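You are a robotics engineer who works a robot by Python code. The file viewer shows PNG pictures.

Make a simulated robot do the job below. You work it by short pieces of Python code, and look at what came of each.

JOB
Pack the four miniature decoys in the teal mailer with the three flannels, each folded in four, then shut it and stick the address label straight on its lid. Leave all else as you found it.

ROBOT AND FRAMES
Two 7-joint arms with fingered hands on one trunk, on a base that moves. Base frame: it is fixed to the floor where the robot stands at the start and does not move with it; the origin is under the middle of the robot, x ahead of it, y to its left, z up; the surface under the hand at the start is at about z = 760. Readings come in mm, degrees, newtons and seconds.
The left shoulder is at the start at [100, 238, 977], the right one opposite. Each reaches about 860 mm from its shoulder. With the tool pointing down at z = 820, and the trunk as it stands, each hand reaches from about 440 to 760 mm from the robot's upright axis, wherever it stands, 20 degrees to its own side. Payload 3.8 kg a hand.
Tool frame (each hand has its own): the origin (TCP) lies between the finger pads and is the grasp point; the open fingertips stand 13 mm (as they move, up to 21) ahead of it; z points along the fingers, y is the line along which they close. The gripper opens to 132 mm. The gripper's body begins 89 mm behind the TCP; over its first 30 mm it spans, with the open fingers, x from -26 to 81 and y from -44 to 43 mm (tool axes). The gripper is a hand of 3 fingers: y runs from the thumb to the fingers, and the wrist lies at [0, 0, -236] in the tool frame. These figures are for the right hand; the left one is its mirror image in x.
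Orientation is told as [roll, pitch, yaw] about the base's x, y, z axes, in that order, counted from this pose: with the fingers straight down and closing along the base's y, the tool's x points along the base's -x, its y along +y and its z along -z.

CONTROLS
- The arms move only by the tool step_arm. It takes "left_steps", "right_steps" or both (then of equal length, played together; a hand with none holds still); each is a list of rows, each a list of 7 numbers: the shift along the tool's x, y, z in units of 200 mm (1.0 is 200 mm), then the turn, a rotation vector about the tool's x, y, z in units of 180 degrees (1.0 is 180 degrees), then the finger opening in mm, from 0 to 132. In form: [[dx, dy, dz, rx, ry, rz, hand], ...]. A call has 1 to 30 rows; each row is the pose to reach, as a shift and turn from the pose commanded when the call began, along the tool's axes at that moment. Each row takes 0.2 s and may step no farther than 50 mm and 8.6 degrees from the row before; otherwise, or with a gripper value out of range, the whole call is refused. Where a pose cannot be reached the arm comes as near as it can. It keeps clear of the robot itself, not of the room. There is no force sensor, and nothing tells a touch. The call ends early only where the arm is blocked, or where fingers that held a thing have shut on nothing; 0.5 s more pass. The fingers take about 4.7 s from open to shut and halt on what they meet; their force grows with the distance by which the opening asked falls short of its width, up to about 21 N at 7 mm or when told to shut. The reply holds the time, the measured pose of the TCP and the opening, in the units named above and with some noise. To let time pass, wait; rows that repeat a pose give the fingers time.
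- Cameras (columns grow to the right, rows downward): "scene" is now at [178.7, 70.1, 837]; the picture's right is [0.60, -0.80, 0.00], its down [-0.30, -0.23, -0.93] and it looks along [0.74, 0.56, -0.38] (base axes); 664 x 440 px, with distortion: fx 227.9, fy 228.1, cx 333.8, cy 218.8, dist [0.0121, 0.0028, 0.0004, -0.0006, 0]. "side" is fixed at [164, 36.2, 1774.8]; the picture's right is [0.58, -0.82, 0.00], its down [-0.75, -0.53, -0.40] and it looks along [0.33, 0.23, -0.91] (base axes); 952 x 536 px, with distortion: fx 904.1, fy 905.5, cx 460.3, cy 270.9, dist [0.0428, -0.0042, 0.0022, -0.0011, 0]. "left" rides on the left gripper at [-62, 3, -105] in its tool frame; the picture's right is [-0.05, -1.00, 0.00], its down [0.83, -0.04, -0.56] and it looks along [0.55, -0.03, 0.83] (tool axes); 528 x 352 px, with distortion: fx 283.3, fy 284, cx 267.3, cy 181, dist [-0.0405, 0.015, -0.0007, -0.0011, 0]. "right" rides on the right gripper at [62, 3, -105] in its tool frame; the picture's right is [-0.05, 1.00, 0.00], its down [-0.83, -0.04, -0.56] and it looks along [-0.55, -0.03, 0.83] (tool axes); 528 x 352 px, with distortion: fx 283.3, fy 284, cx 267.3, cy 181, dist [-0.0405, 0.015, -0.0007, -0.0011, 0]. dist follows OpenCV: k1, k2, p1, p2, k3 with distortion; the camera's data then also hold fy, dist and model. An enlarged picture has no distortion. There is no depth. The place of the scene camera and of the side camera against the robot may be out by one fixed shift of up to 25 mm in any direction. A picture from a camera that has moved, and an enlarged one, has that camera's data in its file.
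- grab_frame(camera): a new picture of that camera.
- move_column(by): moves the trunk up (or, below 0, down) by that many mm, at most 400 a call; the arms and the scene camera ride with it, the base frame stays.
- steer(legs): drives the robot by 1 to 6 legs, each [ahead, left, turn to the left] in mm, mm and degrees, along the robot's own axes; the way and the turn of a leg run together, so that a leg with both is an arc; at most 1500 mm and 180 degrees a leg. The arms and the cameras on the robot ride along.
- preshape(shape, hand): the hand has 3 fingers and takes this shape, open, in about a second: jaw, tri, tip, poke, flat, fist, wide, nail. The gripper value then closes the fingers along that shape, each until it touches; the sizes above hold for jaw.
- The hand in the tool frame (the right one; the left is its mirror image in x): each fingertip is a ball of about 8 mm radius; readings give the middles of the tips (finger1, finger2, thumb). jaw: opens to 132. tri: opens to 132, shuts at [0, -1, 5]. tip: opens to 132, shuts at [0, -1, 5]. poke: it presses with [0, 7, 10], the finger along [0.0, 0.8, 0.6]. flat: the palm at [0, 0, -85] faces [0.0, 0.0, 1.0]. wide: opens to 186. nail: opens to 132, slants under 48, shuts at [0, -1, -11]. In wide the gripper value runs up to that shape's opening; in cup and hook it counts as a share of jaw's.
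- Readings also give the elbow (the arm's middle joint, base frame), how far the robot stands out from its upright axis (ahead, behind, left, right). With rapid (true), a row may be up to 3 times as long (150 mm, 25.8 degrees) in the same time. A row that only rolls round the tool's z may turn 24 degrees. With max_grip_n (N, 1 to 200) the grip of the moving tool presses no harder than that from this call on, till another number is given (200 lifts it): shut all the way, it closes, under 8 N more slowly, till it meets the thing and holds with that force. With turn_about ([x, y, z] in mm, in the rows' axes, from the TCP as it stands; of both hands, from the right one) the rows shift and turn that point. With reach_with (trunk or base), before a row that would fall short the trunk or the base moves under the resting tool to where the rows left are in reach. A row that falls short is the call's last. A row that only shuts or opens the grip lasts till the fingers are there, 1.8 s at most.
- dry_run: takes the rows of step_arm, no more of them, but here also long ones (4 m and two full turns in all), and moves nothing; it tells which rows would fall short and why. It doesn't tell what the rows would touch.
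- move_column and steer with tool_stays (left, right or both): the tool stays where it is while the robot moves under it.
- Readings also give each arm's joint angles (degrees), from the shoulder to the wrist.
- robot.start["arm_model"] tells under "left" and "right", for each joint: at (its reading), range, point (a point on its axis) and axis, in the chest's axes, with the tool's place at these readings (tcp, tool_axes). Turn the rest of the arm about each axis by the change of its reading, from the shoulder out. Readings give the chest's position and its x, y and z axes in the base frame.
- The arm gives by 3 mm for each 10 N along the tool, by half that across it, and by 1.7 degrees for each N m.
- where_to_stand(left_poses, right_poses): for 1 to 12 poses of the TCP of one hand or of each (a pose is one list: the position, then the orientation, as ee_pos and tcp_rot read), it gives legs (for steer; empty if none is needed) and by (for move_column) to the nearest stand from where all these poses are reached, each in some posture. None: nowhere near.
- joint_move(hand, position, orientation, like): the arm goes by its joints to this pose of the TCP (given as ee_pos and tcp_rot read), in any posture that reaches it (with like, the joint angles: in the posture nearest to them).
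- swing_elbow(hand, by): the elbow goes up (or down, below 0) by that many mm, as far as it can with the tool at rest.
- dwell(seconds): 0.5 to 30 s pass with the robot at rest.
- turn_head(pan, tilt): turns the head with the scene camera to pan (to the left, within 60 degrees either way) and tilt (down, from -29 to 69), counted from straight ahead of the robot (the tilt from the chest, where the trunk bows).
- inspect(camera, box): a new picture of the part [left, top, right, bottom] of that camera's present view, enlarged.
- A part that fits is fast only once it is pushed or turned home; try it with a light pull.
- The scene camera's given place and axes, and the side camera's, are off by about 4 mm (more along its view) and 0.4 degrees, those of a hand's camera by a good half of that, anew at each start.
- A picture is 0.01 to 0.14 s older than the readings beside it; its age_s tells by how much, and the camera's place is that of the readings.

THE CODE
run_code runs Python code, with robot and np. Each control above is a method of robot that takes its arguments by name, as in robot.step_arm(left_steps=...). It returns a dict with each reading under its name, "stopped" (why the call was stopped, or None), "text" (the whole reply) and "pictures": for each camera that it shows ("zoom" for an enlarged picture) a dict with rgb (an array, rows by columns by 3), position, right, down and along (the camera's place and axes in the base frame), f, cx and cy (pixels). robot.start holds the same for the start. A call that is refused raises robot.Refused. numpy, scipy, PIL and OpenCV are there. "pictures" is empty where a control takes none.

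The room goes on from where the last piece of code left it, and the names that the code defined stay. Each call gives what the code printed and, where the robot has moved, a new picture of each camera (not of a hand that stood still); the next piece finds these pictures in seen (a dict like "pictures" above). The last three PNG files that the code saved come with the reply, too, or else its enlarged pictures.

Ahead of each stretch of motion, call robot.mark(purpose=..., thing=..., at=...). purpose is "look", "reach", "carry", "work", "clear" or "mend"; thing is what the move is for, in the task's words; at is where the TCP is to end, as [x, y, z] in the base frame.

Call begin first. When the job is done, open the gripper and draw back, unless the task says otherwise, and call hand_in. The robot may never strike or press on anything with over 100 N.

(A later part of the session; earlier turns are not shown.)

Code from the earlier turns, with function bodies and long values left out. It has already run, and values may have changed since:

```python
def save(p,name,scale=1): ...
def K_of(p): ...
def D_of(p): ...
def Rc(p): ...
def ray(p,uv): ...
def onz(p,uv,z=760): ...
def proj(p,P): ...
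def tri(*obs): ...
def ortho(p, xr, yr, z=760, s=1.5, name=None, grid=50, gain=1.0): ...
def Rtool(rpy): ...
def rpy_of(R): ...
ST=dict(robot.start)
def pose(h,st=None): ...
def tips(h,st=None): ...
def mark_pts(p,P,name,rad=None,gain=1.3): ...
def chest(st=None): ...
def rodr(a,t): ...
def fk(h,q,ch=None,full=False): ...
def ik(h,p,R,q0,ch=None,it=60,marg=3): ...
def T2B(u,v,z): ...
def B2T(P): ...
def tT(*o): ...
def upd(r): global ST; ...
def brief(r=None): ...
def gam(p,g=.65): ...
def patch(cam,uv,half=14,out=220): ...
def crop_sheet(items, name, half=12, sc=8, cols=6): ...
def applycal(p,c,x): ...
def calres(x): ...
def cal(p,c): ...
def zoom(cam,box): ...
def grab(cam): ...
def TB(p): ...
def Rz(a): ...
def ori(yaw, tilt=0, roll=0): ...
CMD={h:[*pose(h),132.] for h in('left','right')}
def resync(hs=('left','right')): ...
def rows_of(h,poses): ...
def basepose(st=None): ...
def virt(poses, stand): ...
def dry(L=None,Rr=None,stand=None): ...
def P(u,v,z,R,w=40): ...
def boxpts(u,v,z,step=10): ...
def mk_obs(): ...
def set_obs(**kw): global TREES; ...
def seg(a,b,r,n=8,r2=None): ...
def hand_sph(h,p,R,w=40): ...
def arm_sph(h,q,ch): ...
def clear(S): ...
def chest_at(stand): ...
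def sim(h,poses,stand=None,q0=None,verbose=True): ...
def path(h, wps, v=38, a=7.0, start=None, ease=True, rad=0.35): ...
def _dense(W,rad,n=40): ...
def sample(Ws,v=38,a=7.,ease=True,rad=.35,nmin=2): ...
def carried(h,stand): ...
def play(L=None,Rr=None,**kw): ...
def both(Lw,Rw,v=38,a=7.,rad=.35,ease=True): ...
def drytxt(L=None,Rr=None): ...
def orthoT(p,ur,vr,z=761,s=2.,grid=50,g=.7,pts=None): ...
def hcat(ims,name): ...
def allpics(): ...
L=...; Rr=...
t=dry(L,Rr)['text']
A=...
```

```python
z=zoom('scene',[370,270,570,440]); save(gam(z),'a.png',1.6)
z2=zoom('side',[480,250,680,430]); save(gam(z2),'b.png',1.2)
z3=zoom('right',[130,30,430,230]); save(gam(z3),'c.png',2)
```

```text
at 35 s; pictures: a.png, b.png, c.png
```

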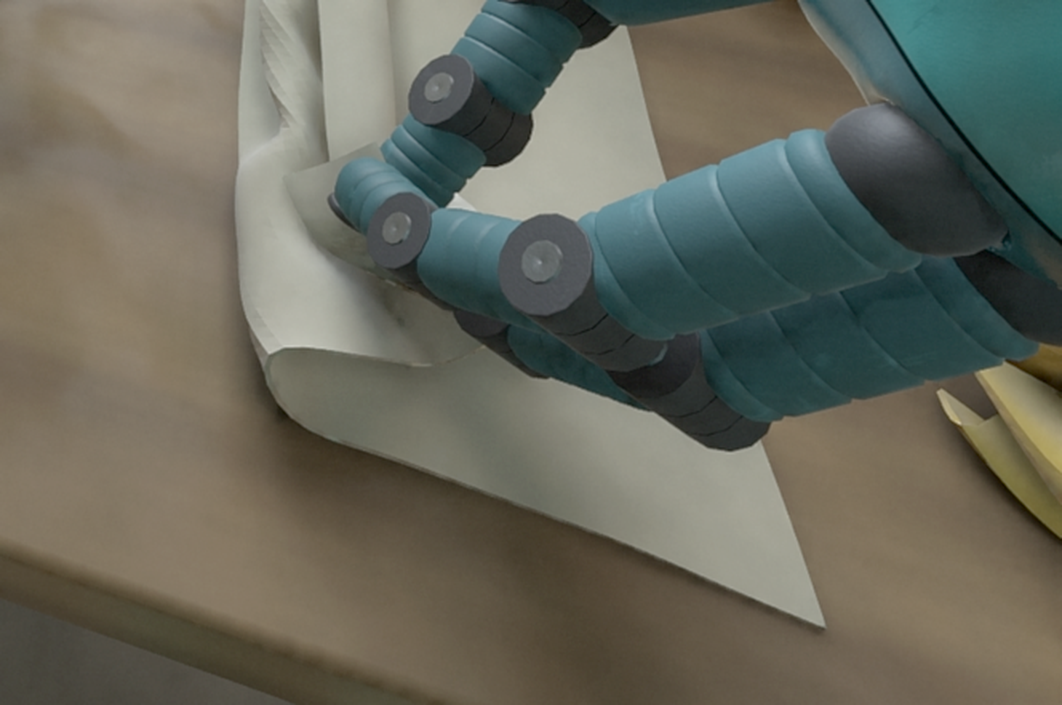

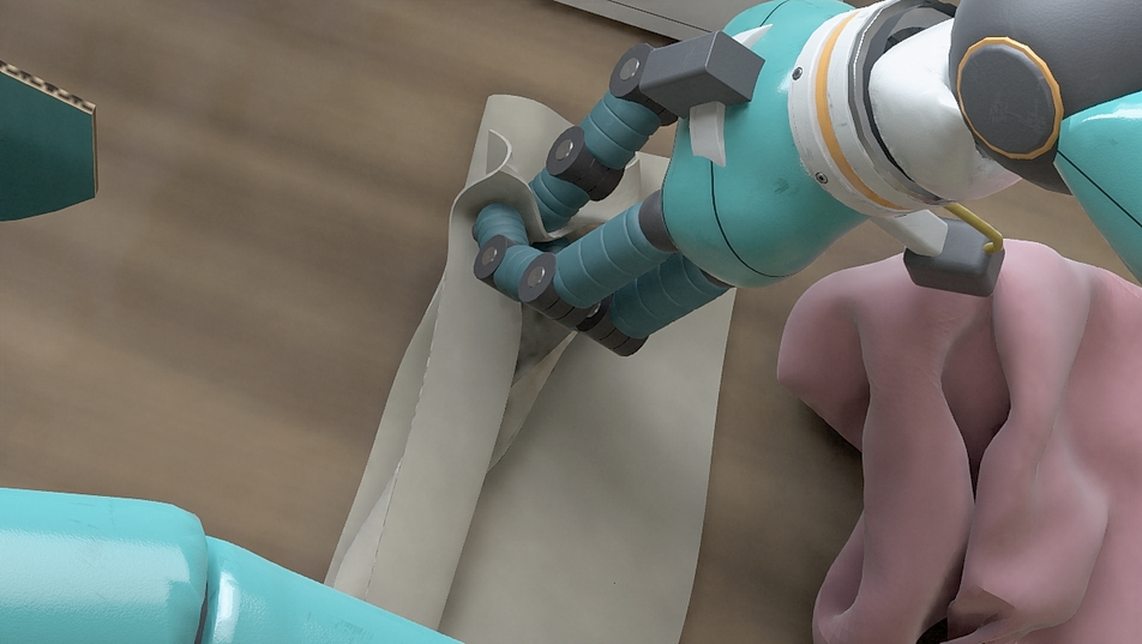

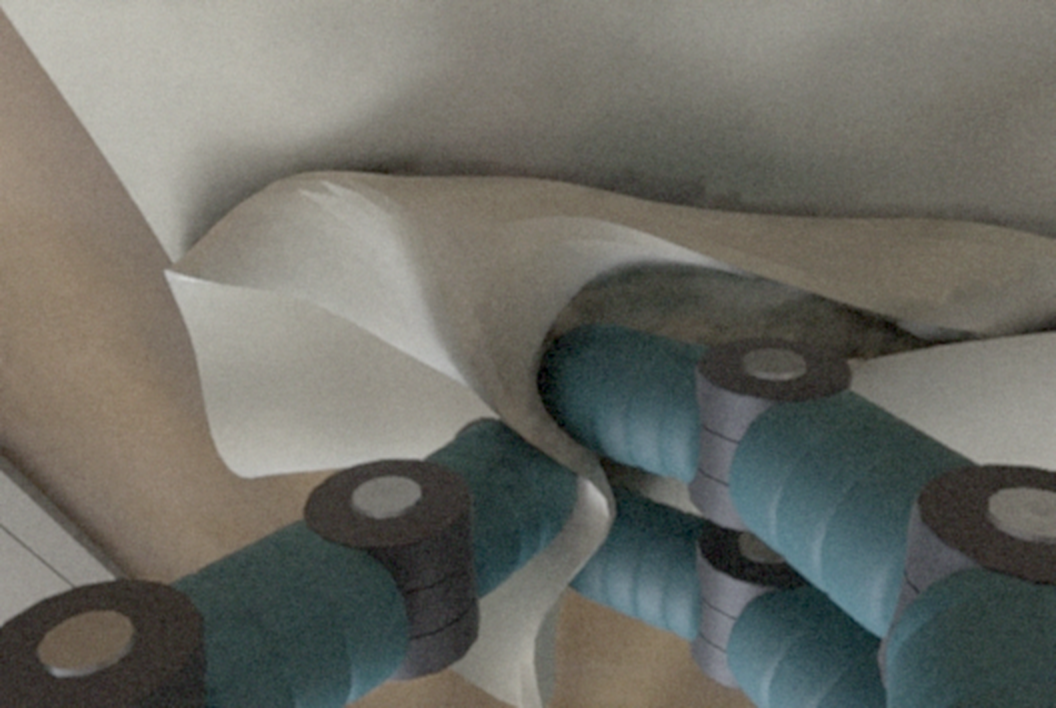

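```python
L,Rr=both([P(321,30,860,ori(90,20),0),P(321,95,960,ori(90,5),0),P(321,115,1005,ori(90,0),0)],
          [P(572,40,860,ori(90,20),0),P(572,100,958,ori(90,5),0),P(572,118,1000,ori(90,0),0)],v=26,a=5,rad=.45)
sim('left',L); sim('right',Rr)
t=dry(L,Rr)['text']; print(t.split('\n')[0])
if t.startswith('every'):
    robot.mark(purpose='mend',thing='beige flannel, first fold',at=list(TB([572,118,1000])))
    play(L,Rr)
```

```text
left ikerr 0.1 head 145 qend [110.  42. -67. 116. -78.  94.  82.] {'hyellow': (38, 0)}
right ikerr 0.2 head 312 qend [ 110.   33.  -70.   59.   93.  -97. -114.] {'hpink': (20, 0)}
every row is in reach
left at [ 320.9  115.  1004.7] err [-0.1 -0.  -0.3] ang 0.2 w 2.2 q [110, 42, -67, 116, -78, 94, 82] elb [ 250.  404. 1213.]
right at [ 571.7  117.4 1000.3] err [-0.3 -0.6  0.3] ang 0.2 w 6.4 q [110, 34, -71, 59, 94, -97, -114] elb [ 424. -141. 1199.]
at 37 s; pictures: scene, right, left, side
```

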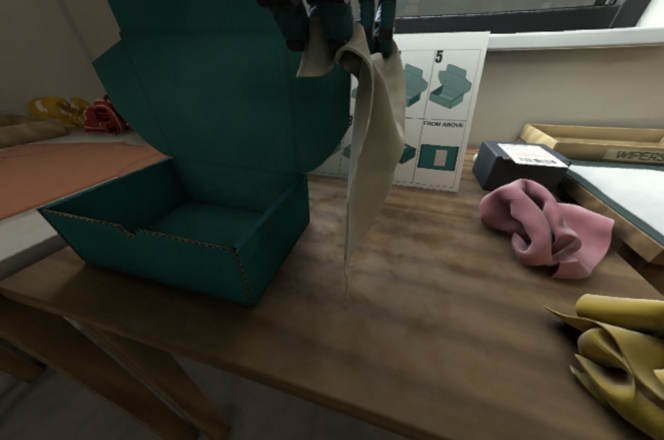

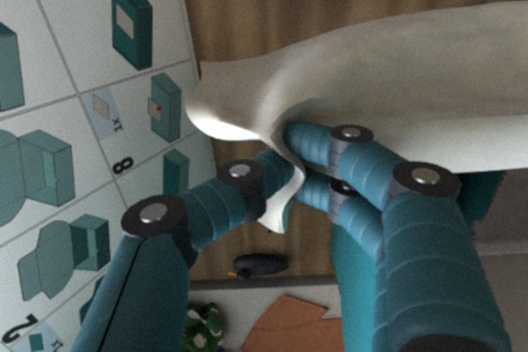

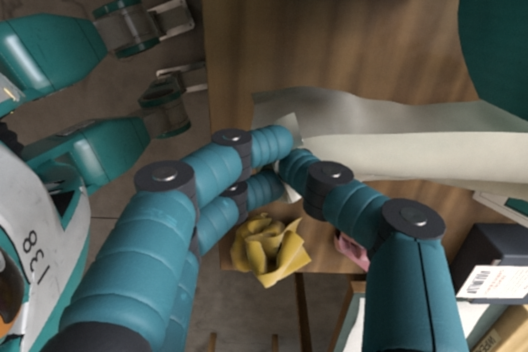

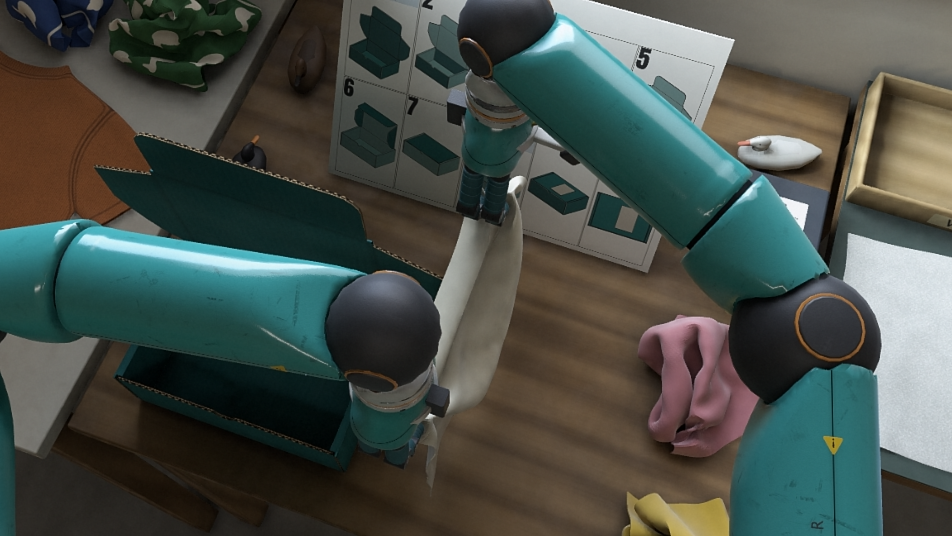

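```python
A={k:cal(v,k) for k,v in seen.items()}
print(tT((A['scene'],(347,298)),(A['left'],(252,94)),(A['side'],(431,490))))
z=zoom('scene',[280,10,460,310]); save(gam(z),'a.png',1.6)
z=zoom('left',[220,60,528,220]); save(gam(z),'b.png',2)
```

```text
(array([308.,  90., 816.]), [0.9, 2.3, 3.1])
at 40 s; pictures: a.png, b.png
```

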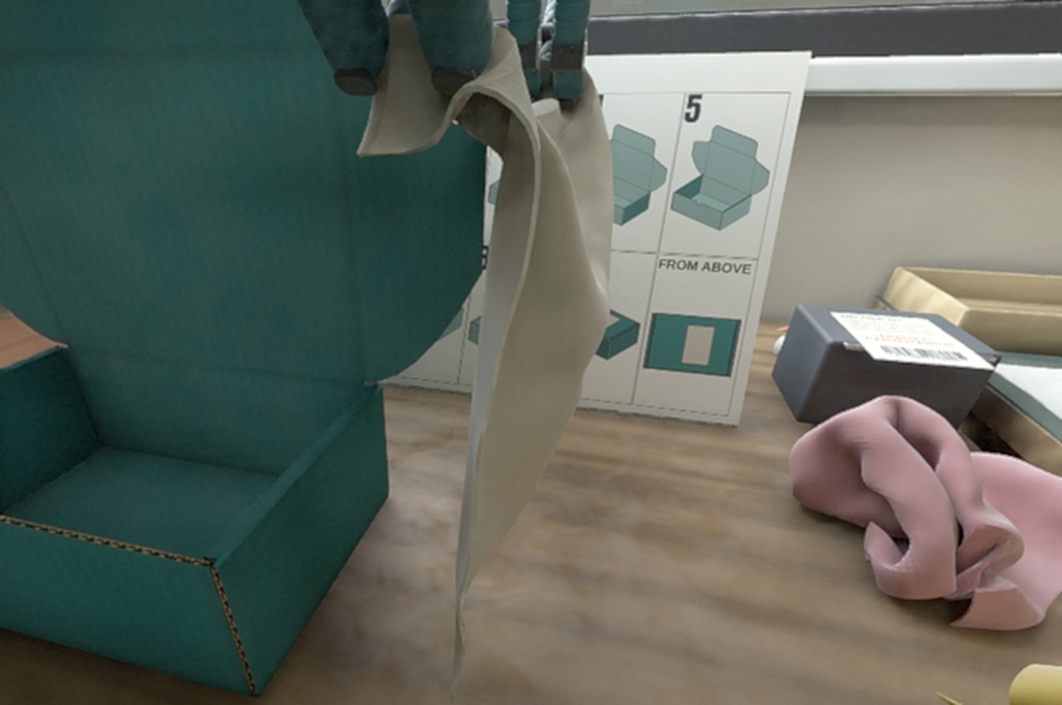

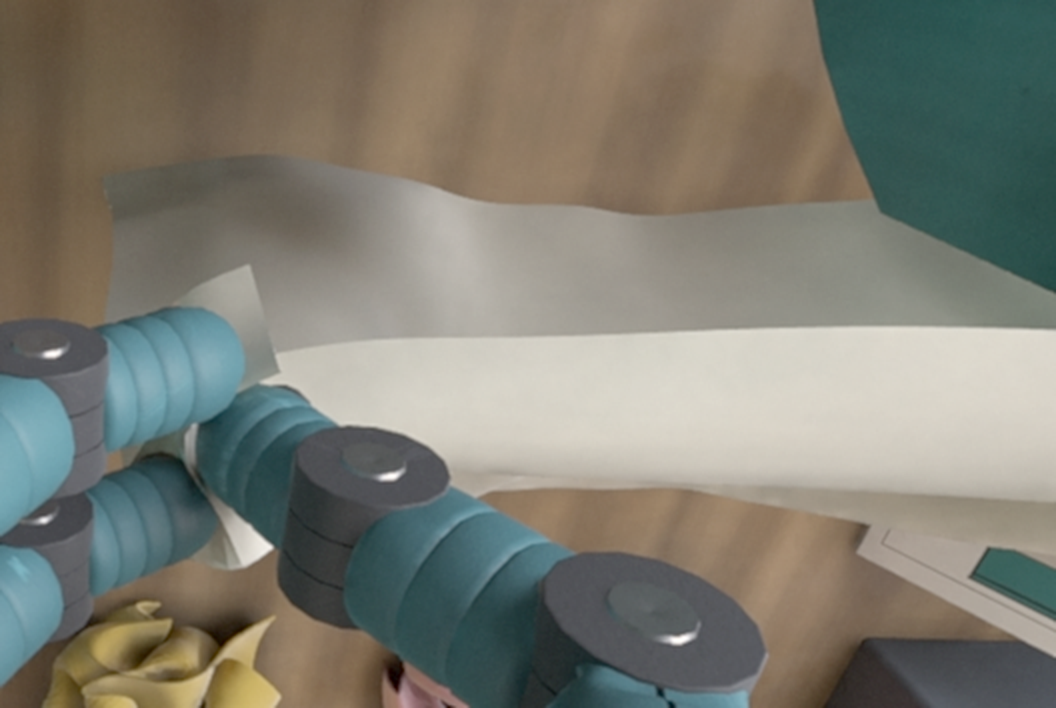

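```python
robot.mark(purpose='work',thing='beige flannel, first fold',at=list(TB([572,50,795])))
def pair(v,z,dv=0,dz=0,t=0,uL=321,uR=572): return P(uL,v,z,ori(90,t),0),P(uR,v+dv,z+dz,ori(90,t),0)
W=[pair(122,965,2,-3),pair(95,935,2,-3),pair(-28,826,2,-3)]
L1,R1=both([w[0] for w in W],[w[1] for w in W],v=20,a=5,rad=.4)
W=[pair(-28,826,2,-3),pair(15,820,0,-3),pair(50,797,-3,-2)]
L2,R2=sample([[w[0] for w in W],[w[1] for w in W]],v=16,a=5,rad=.45)
L=L1+L2;Rr=R1+R2; print(len(L))
sim('left',L); sim('right',Rr)
t=dry(L,Rr)['text']; print(t.split('\n')[0])
if t.startswith('every'):
    play(L,Rr)
    A=allpics(); hcat([orthoT(A[c],(230,680),(-130,250),s=1.6) for c in('side','scene','left')],'a.png')
```

```text
21
left ikerr 0.3 head 159 qend [  95.   25.  -86.  107. -103.   80.   87.] {}
right ikerr 0.3 head 307 qend [  90.   40.  -77.   70.   84.  -78. -114.] {'hpink': (33, 13)}
every row is in reach
left at [321.3  50.3 796.5] err [ 0.3  0.3 -0.5] ang 0.1 w 2.2 q [95, 25, -85, 107, -104, 80, 87] elb [ 277.  340. 1091.]
right at [572.2  47.1 794.8] err [ 0.2  0.1 -0.2] ang 0.2 w 6.4 q [89, 39, -76, 70, 84, -79, -114] elb [ 428. -207. 1093.]
at 45 s; pictures: scene, right, left, side, a.png
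```

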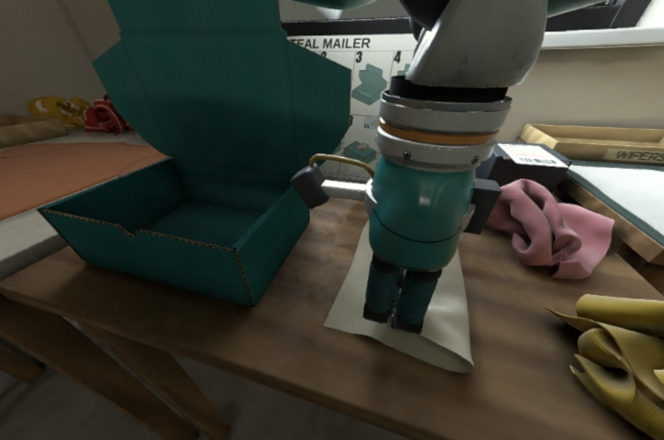

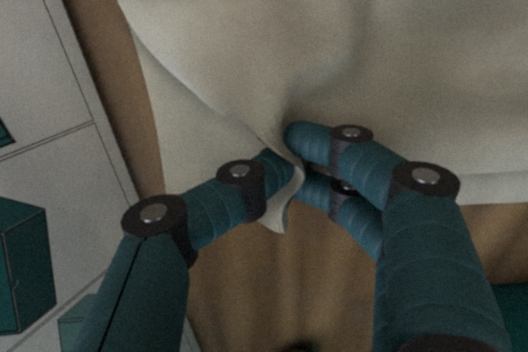

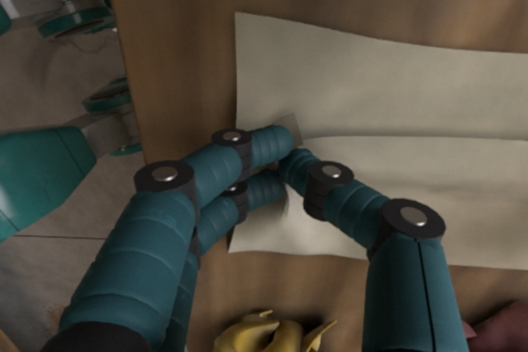

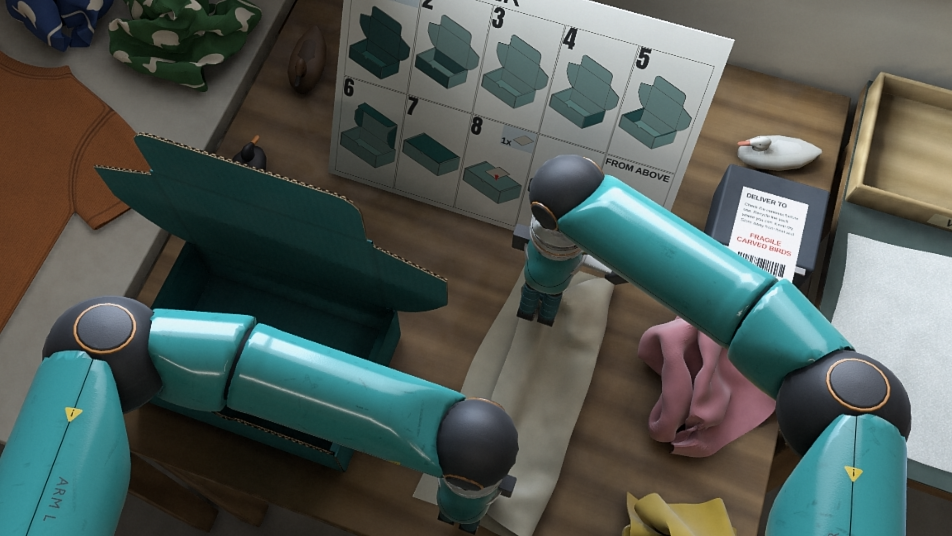

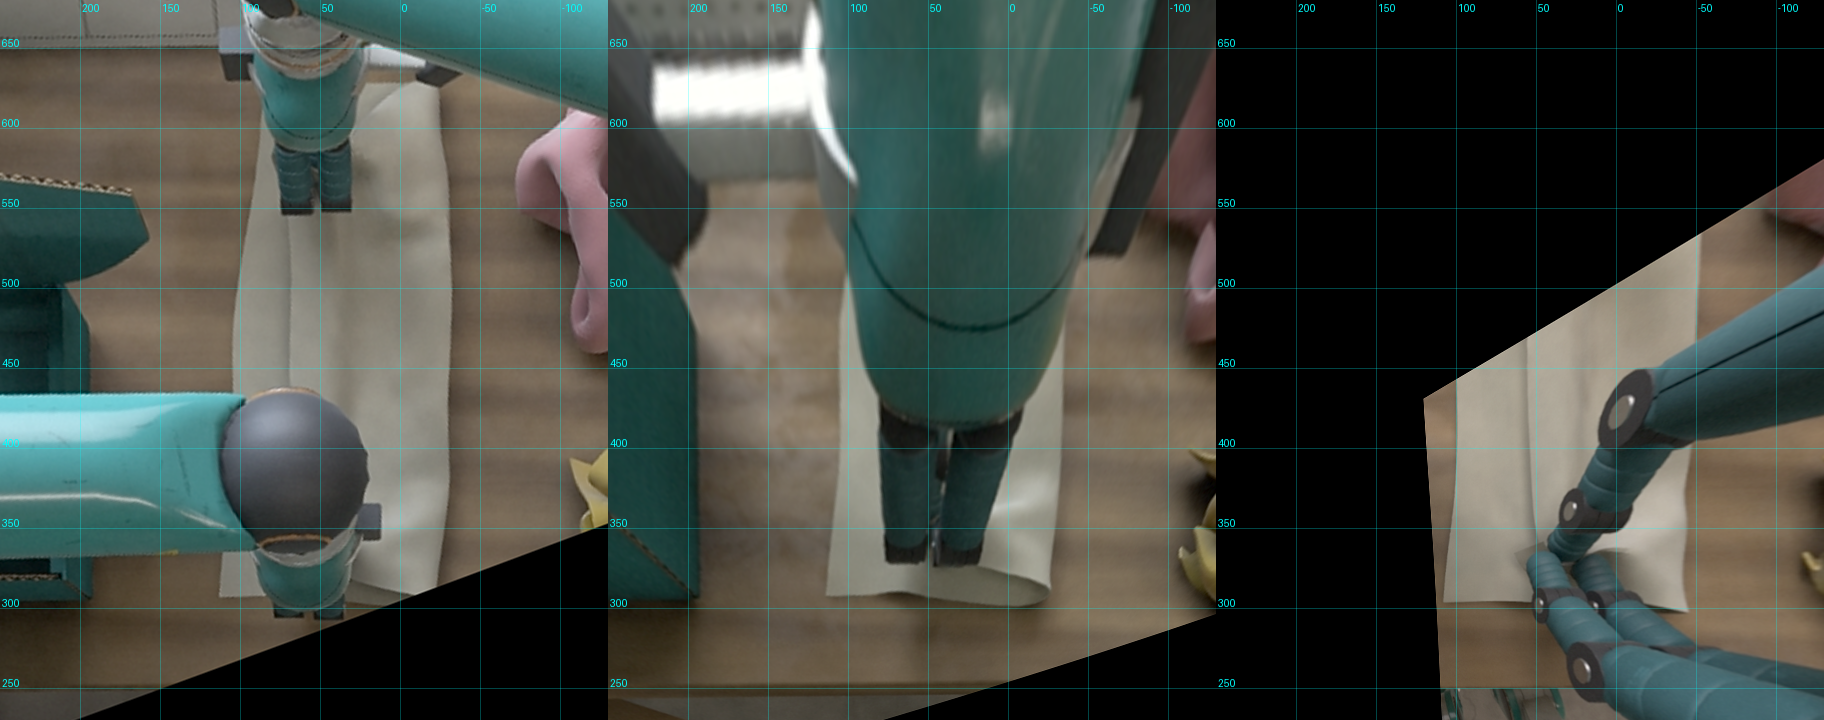

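```python
L,Rr=both([P(330,78,790,ori(90),0),P(334,91,781,ori(90),0)],[P(584,62,786,ori(90),0),P(590,68,777,ori(90),0)],v=14,a=5)
play(L,Rr)
robot.mark(purpose='clear',thing='beige flannel',at=list(TB([590,68,830])))
play([P(334,91,781,ori(90),44)],[P(590,68,777,ori(90),50)])
L,Rr=both([P(334,91,835,ori(90),44)],[P(590,68,830,ori(90),50)],v=25)
play(L,Rr)
A=allpics(); hcat([orthoT(A[c],(230,680),(-130,250),s=1.6) for c in('side','scene','left')],'a.png')
```

```text
left at [334.9  90.2 781.8] err [ 0.9 -0.8  0.8] ang 0.1 w 2.2 q [93, 30, -87, 107, -104, 77, 82] elb [ 264.  371. 1092.]
right at [589.3  67.4 776.9] err [-0.7 -0.6 -0.1] ang 0.4 w 6.4 q [90, 32, -76, 57, 84, -78, -120] elb [ 423. -170. 1081.]
left at [333.6  91.  780.8] err [-0.4 -0.  -0.2] ang 0.1 w 44.0 q [93, 30, -87, 107, -104, 77, 82] elb [ 264.  371. 1091.]
right at [590.3  67.7 776.9] err [ 0.3 -0.3 -0.1] ang 0.2 w 49.9 q [90, 32, -76, 57, 83, -78, -120] elb [ 423. -169. 1081.]
left at [333.8  91.2 835.5] err [-0.2  0.2  0.5] ang 0.1 w 44.0 q [98, 33, -83, 111, -99, 81, 82] elb [ 267.  378. 1122.]
right at [590.1  67.8 830.5] err [ 0.1 -0.2  0.5] ang 0.1 w 49.9 q [94, 36, -76, 62, 86, -82, -117] elb [ 429. -179. 1111.]
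at 49 s; pictures: scene, right, left, side, a.png
```

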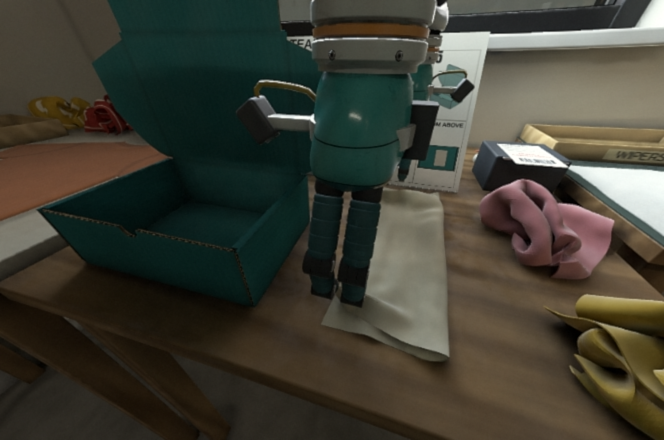

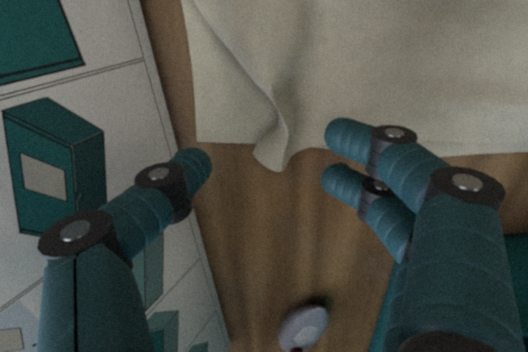

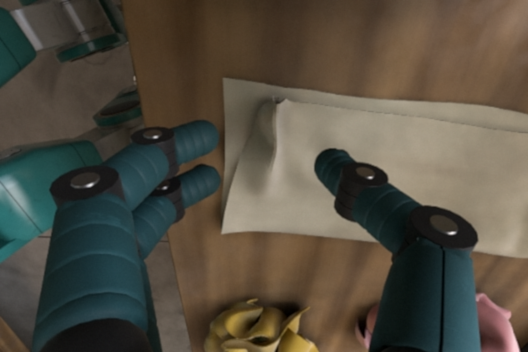

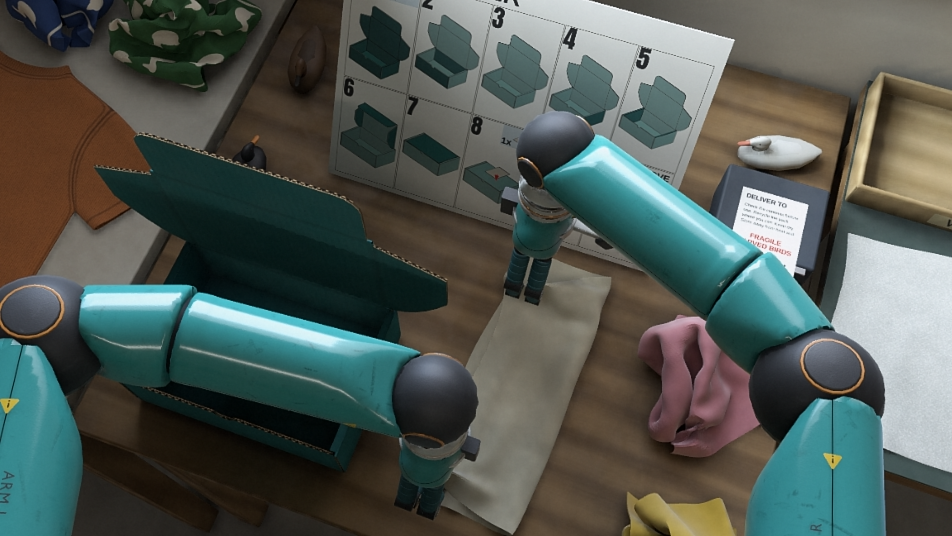

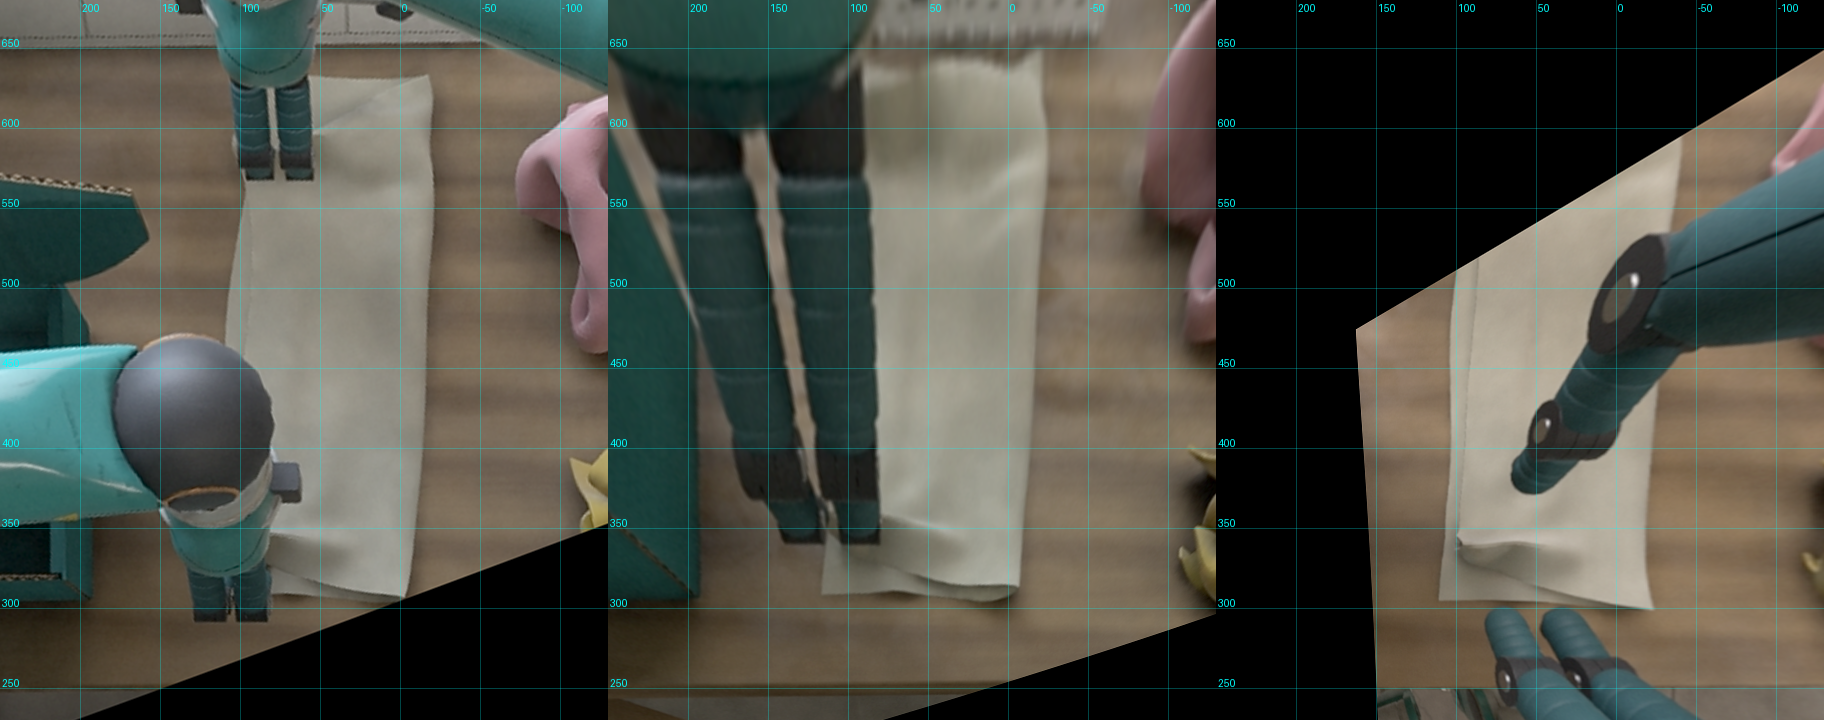

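```python
z=zoom('left',[200,60,380,200]); a=gam(z)
z=zoom('right',[170,20,370,190]); b=gam(z)
hcat([a,b],'a.png')
z=zoom('scene',[300,270,470,380]); save(gam(z),'b.png',1.3)
```

```text
at 49 s; pictures: a.png, b.png
```

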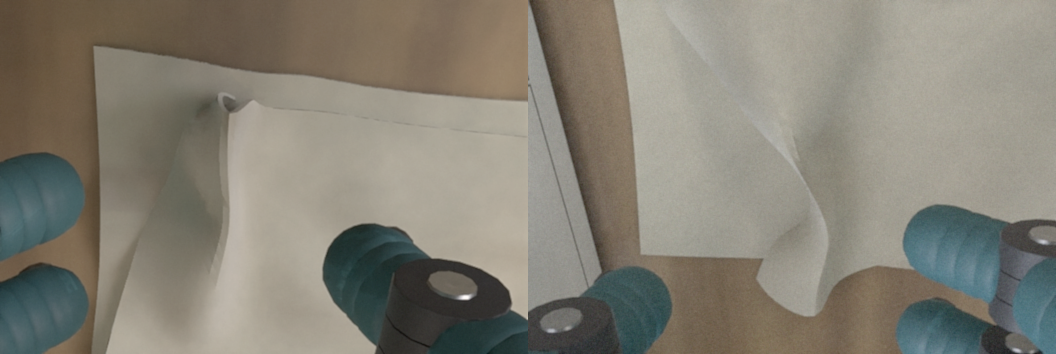

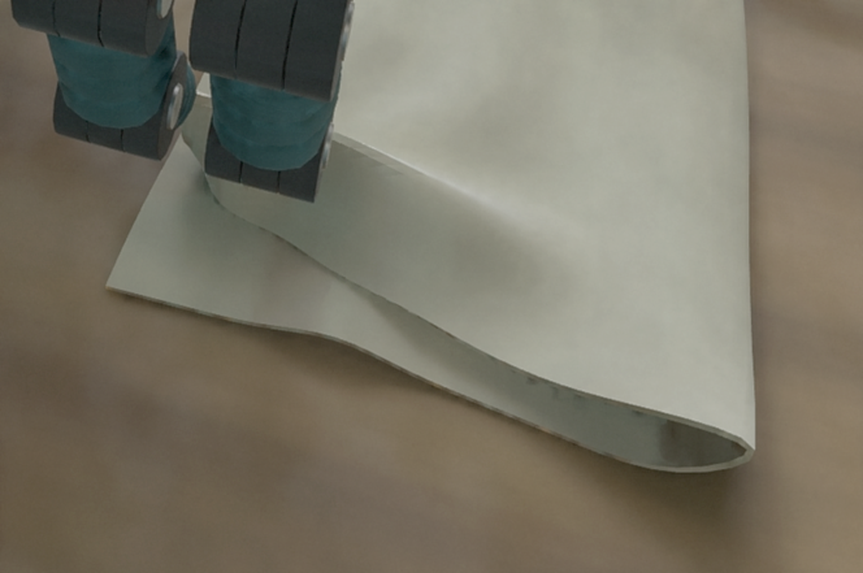

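```python
def hand_sph(h,p,R,w=40):
    sx=1 if h=='right' else -1; a=np.array; yt=w/2+8.5; yk=43+w*.27; yd=yt+17*max(0,1-w/170)
    L=[seg(a([0,0,-236.]),a([0,0,-160.]),38,4),seg(a([0,-14,-150.]),a([0,-14,-112.]),32,3),seg(a([0,14,-150.]),a([0,14,-112.]),32,3),
       seg(a([35.*sx,3,-150]),a([66.*sx,3,-110]),10,4,18),seg(a([-38.*sx,0,-140]),a([-38.*sx,0,-115]),12,2)]
    for x,sy in((12,1),(-12,1),(0,-1)):
        L+=[seg(a([x,sy*30,-95.]),a([x,sy*yk,-35.]),12,5),seg(a([x,sy*yk,-35.]),a([x,sy*yd,-8.]),12,3,10),seg(a([x,sy*yd,-8.]),a([x,sy*yt,5.]),10,3,8)]
    L=np.vstack(L); L[:,:3]=p+L[:,:3]@R.T; return L
def run(L=None,Rr=None,chk=True,**kw):
    if chk:
        if L: sim('left',L)
        if Rr: sim('right',Rr)
        n=max(len(L or []),len(Rr or []))
        f=lambda X: X and [(X+[X[-1]]*(n-len(X)))[i] for i in (range(n) if n<=30 else np.linspace(0,n-1,30).round().astype(int))]
        t=dry(f(L),f(Rr))['text']
        if not t.startswith('every'): print('NOT RUN:',t.split('fingertips')[0]); return None
    return play(L,Rr,**kw)
robot.mark(purpose='reach',thing='beige flannel, second fold',at=list(TB([469,37,776])))
L,Rr=both([P(380,75,845,ori(89),50),P(469,37,825,ori(86),50),P(469,37,776,ori(86),50)],
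          [P(560,-90,900,ori(60),50),P(500,-170,950,ori(20),50),P(480,-180,960,ori(10),50)],v=30,rad=.4)
run(L,Rr); print(B2T(tips('left')).round(1))
```

```text
left ikerr 0.3 head 187 qend [ 97.  11. -84.  64. -97.  76.  53.] {'hlid': (8, 11), 'alid': (42, 14)}
right ikerr 0.2 head 321 qend [ 89.  90. -67. 117. 100. -86. -35.] {}
left at [469.   36.8 778. ] err [-0.  -0.2  2. ] ang 0.1 w 49.9 q [97, 11, -84, 64, -97, 77, 53] elb [ 289.  263. 1085.]
right at [ 479.9 -180.5  960.8] err [-0.1 -0.5  0.8] ang 0.1 w 49.9 q [90, 90, -67, 117, 100, -86, -34] elb [ 330. -438. 1213.]
[[437.9  51.1 773.4]
 [436.2  26.1 773.4]
 [502.9  34.3 774.7]]
at 52 s; pictures: scene, right, left, side
```

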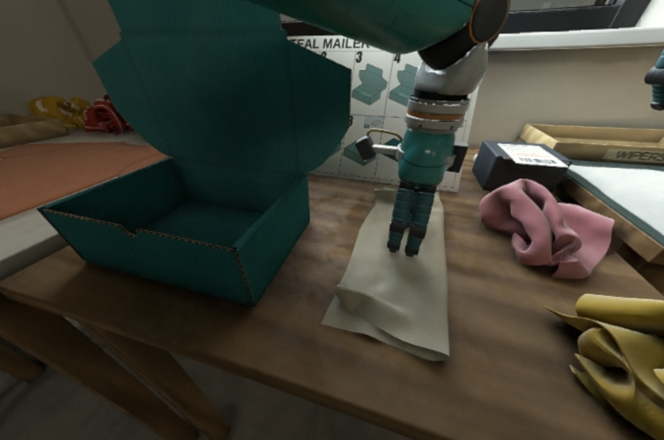

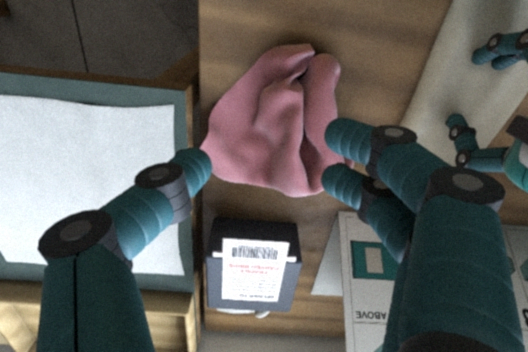

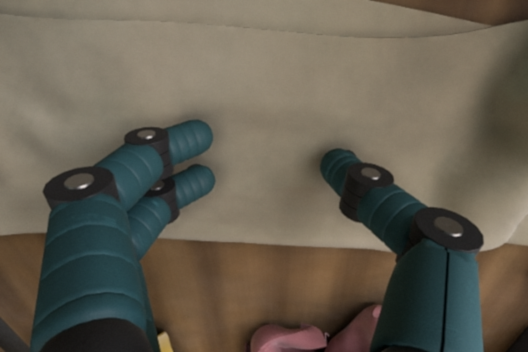

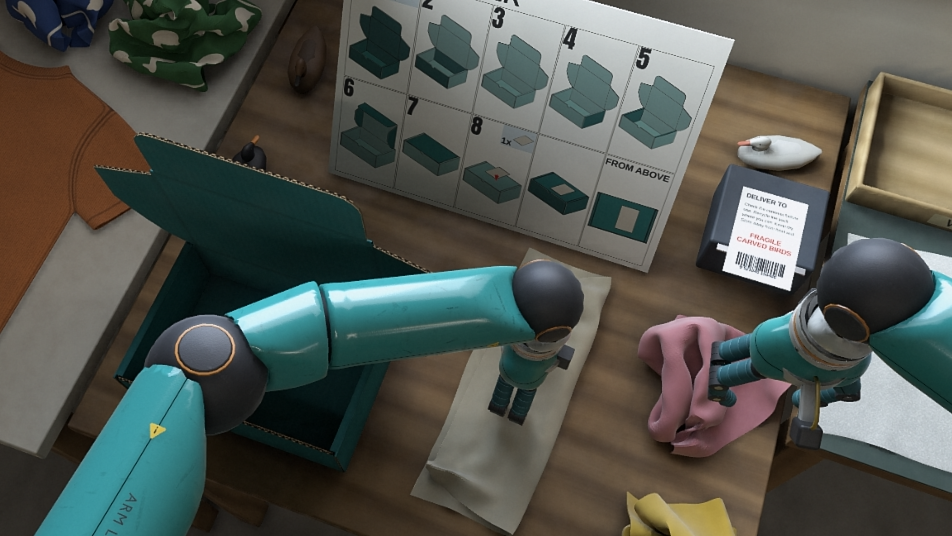

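```python
robot.mark(purpose='work',thing='beige flannel, second fold',at=list(TB([462,34,820])))
play([P(469,37,775,ori(86),0)]*2); print(ST['left_fingertips'])
a=gam(zoom('left',[130,0,430,260]))
play(path('left',[P(469,35,795,ori(86),0),P(460,33,825,ori(88),0)],v=16)); print(ST['left_fingertips'])
b=gam(zoom('left',[130,0,430,260])); hcat([a,b],'a.png')
save(gam(zoom('scene',[300,170,500,380])),'b.png',1.5)
```

```text
left at [469.1  35.9 777.7] err [ 0.1 -1.1  2.7] ang 0.2 w 34.2 q [97, 11, -84, 64, -97, 77, 53] elb [ 289.  263. 1085.]
[[-11.9, 25.1, 4.6], [11.4, 25.8, 4.9], [-0.1, -25.9, 4.5]]
left at [460.4  33.4 825.2] err [0.4 0.4 0.2] ang 0.2 w 0.0 q [101, 14, -81, 71, -95, 81, 59] elb [ 293.  275. 1112.]
[[-11.9, 7.4, 5.0], [11.5, 8.8, 4.7], [0.4, -5.1, 4.5]]
at 55 s; pictures: scene, left, side, a.png, b.png
```

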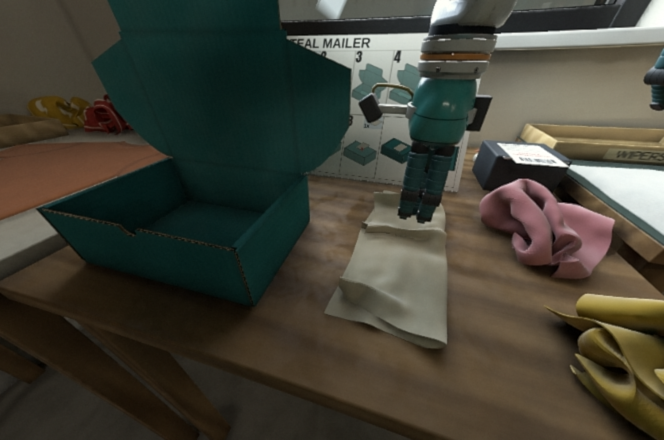

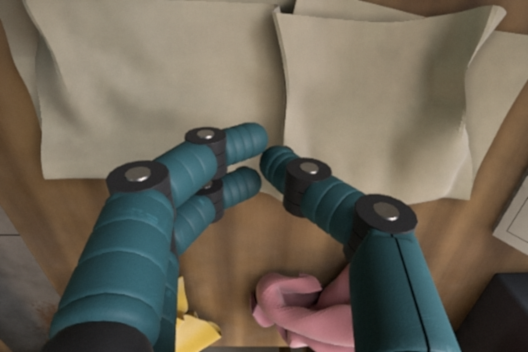

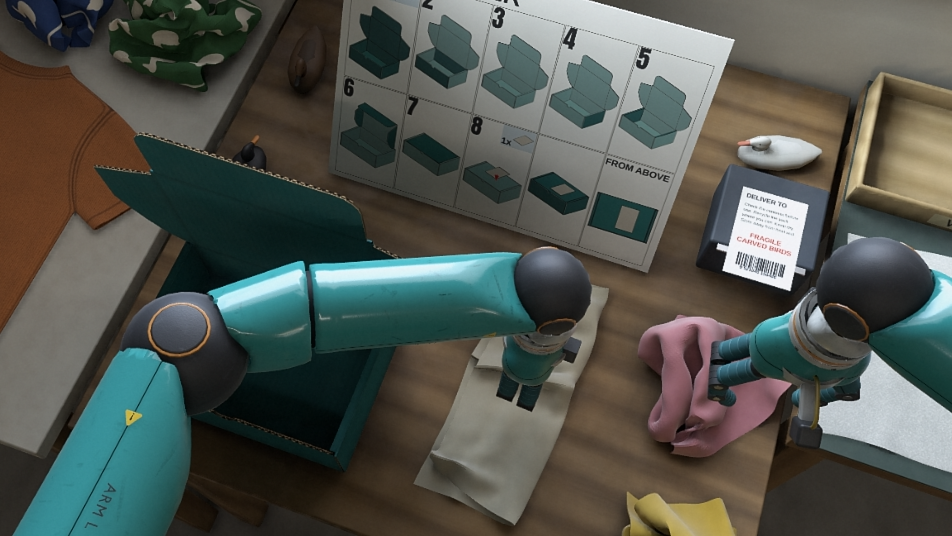

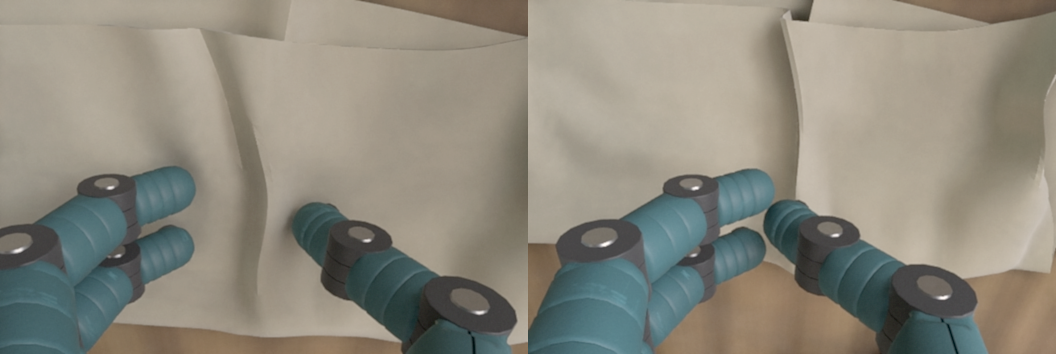

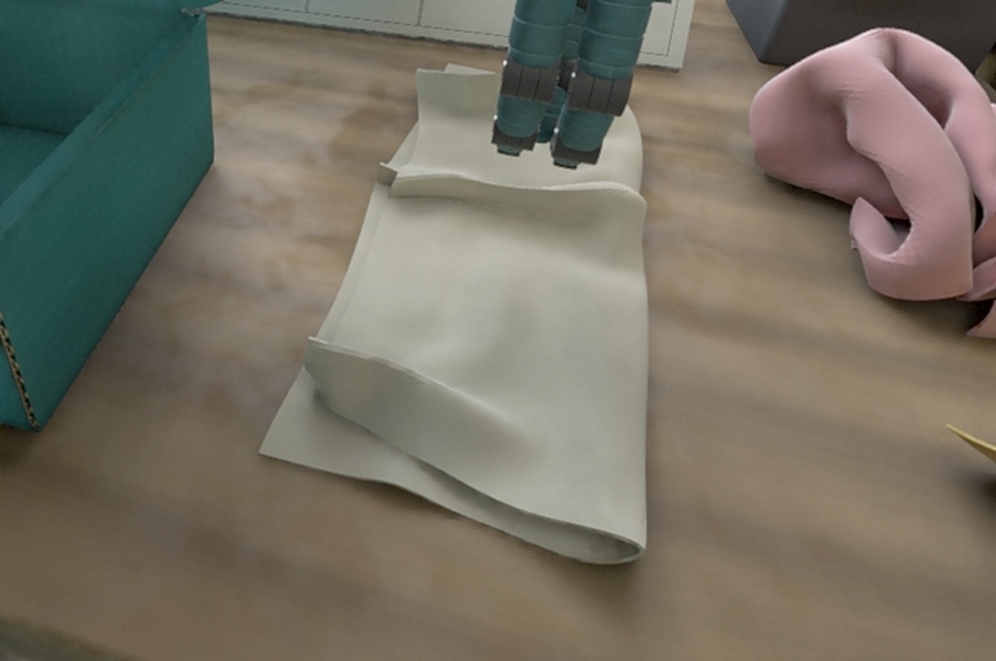

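```python
A=allpics(); hcat([orthoT(A[c],(280,660),(-60,160),s=2.2,z=763) for c in('side','scene','left','right')],'a.png')
```

```text
at 55 s; pictures: a.png
```

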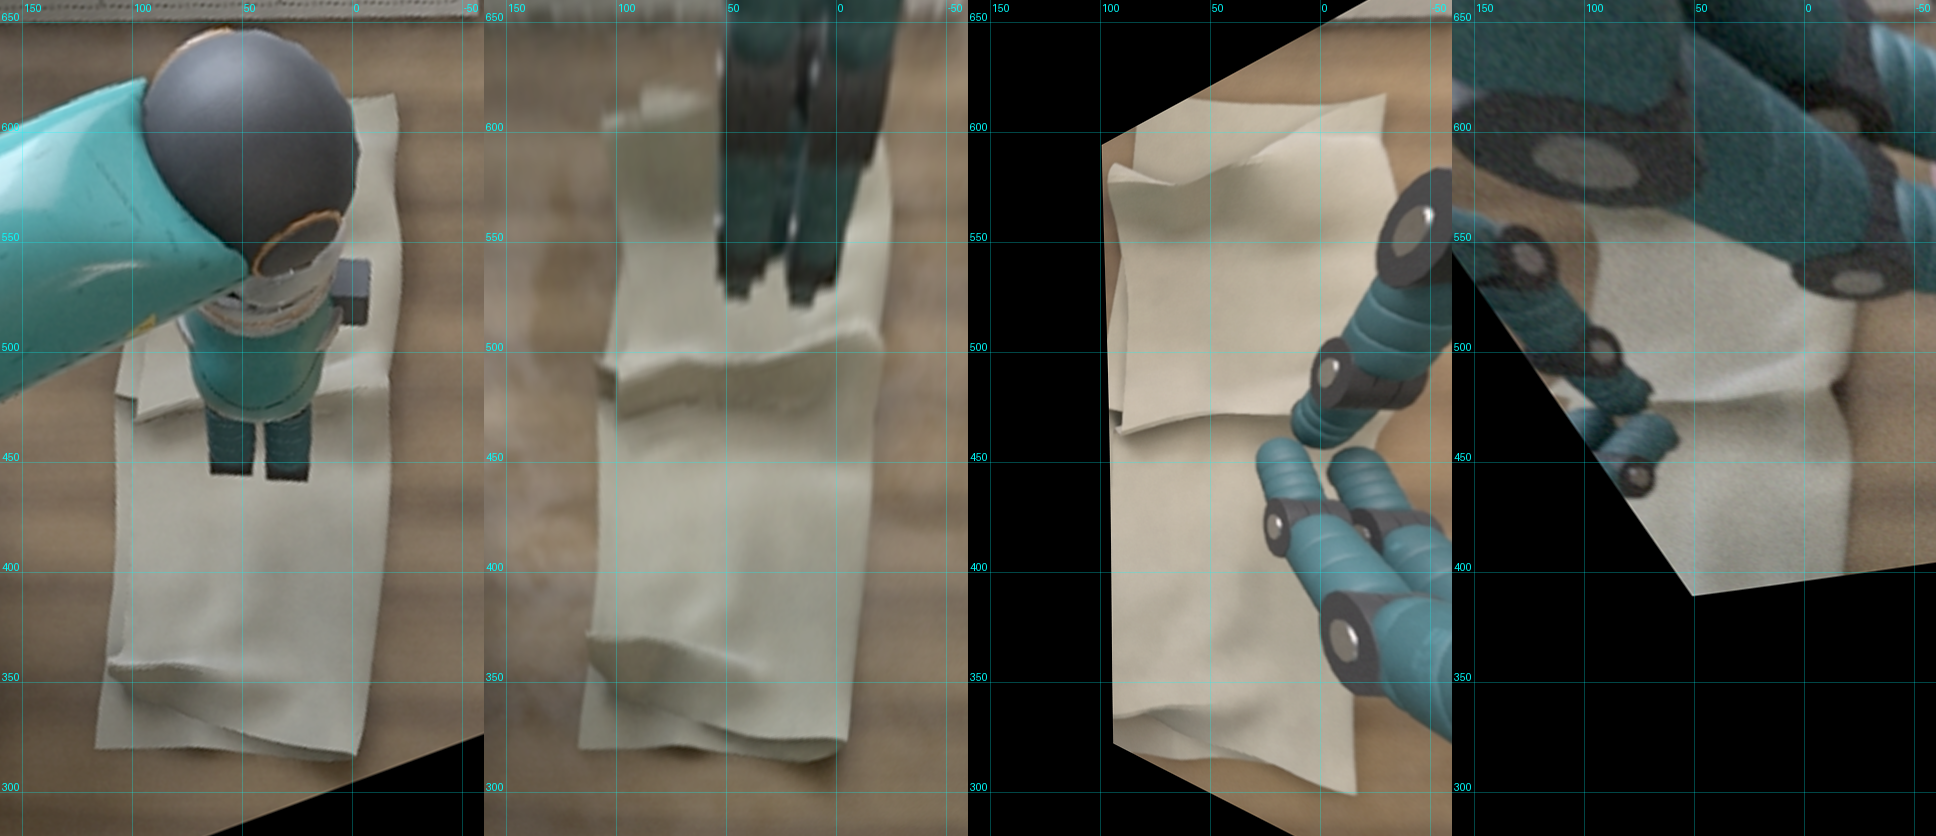

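```python
def grip(h,w,**kw):
    hs=[h] if isinstance(h,str) else h
    for k in range(4):
        w0=[ST[x+'_grip_width'] for x in hs]
        r=upd(robot.step_arm(**{x+'_steps':[[0,0,0,0,0,0,float(w)]] for x in hs},**kw))
        for x in hs: CMD[x][2]=w
        w1=[ST[x+'_grip_width'] for x in hs]
        # another row only if the fingers were still on their way
        if r['stopped'] or all(abs(a-w)<3 or abs(a-b)<44 for a,b in zip(w1,w0)): break
    for x in hs: print(x,'grip',ST[x+'_grip_width'],ST[x+'_fingertips'],'err',B2T(pose(x)[0]-CMD[x][0]).round(1),'t',ST['t'],r['stopped'])
robot.mark(purpose='mend',thing='beige flannel, second fold',at=list(TB([467,38,775])))
play(path('left',[P(467,38,805,ori(87),34),P(467,38,775,ori(86),34)],v=10))
grip('left',0)
a=gam(zoom('left',[130,0,430,260]))
if ST['left_grip_width']<16:
    robot.mark(purpose='work',thing='beige flannel, second fold',at=list(TB([455,34,835])))
    play(path('left',[P(467,36,798,ori(86),0),P(455,34,835,ori(88),0)],v=16)); print(ST['left_fingertips'])
b=gam(zoom('left',[130,0,430,260])); hcat([a,b],'a.png')
save(gam(zoom('scene',[300,170,500,380])),'b.png',1.5)
```

```text
left at [467.1  38.  777.5] err [ 0.1 -0.   2.5] ang 0.3 w 35.0 q [97, 12, -84, 65, -97, 77, 54] elb [ 289.  266. 1085.]
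left grip 2.6 [[-12.2, 6.2, 5.0], [12.1, 7.5, 5.0], [0.3, -11.9, 3.9]] err [ 0.5 -0.6  2.8] t 58.8 None
left at [454.8  34.6 835.6] err [-0.2  0.6  0.6] ang 0.2 w 2.4 q [102, 16, -81, 74, -94, 82, 61] elb [ 293.  282. 1118.]
[[-12.2, 6.2, 5.0], [12.1, 7.5, 5.0], [0.3, -11.9, 3.9]]
at 60 s; pictures: scene, left, side, a.png, b.png
```

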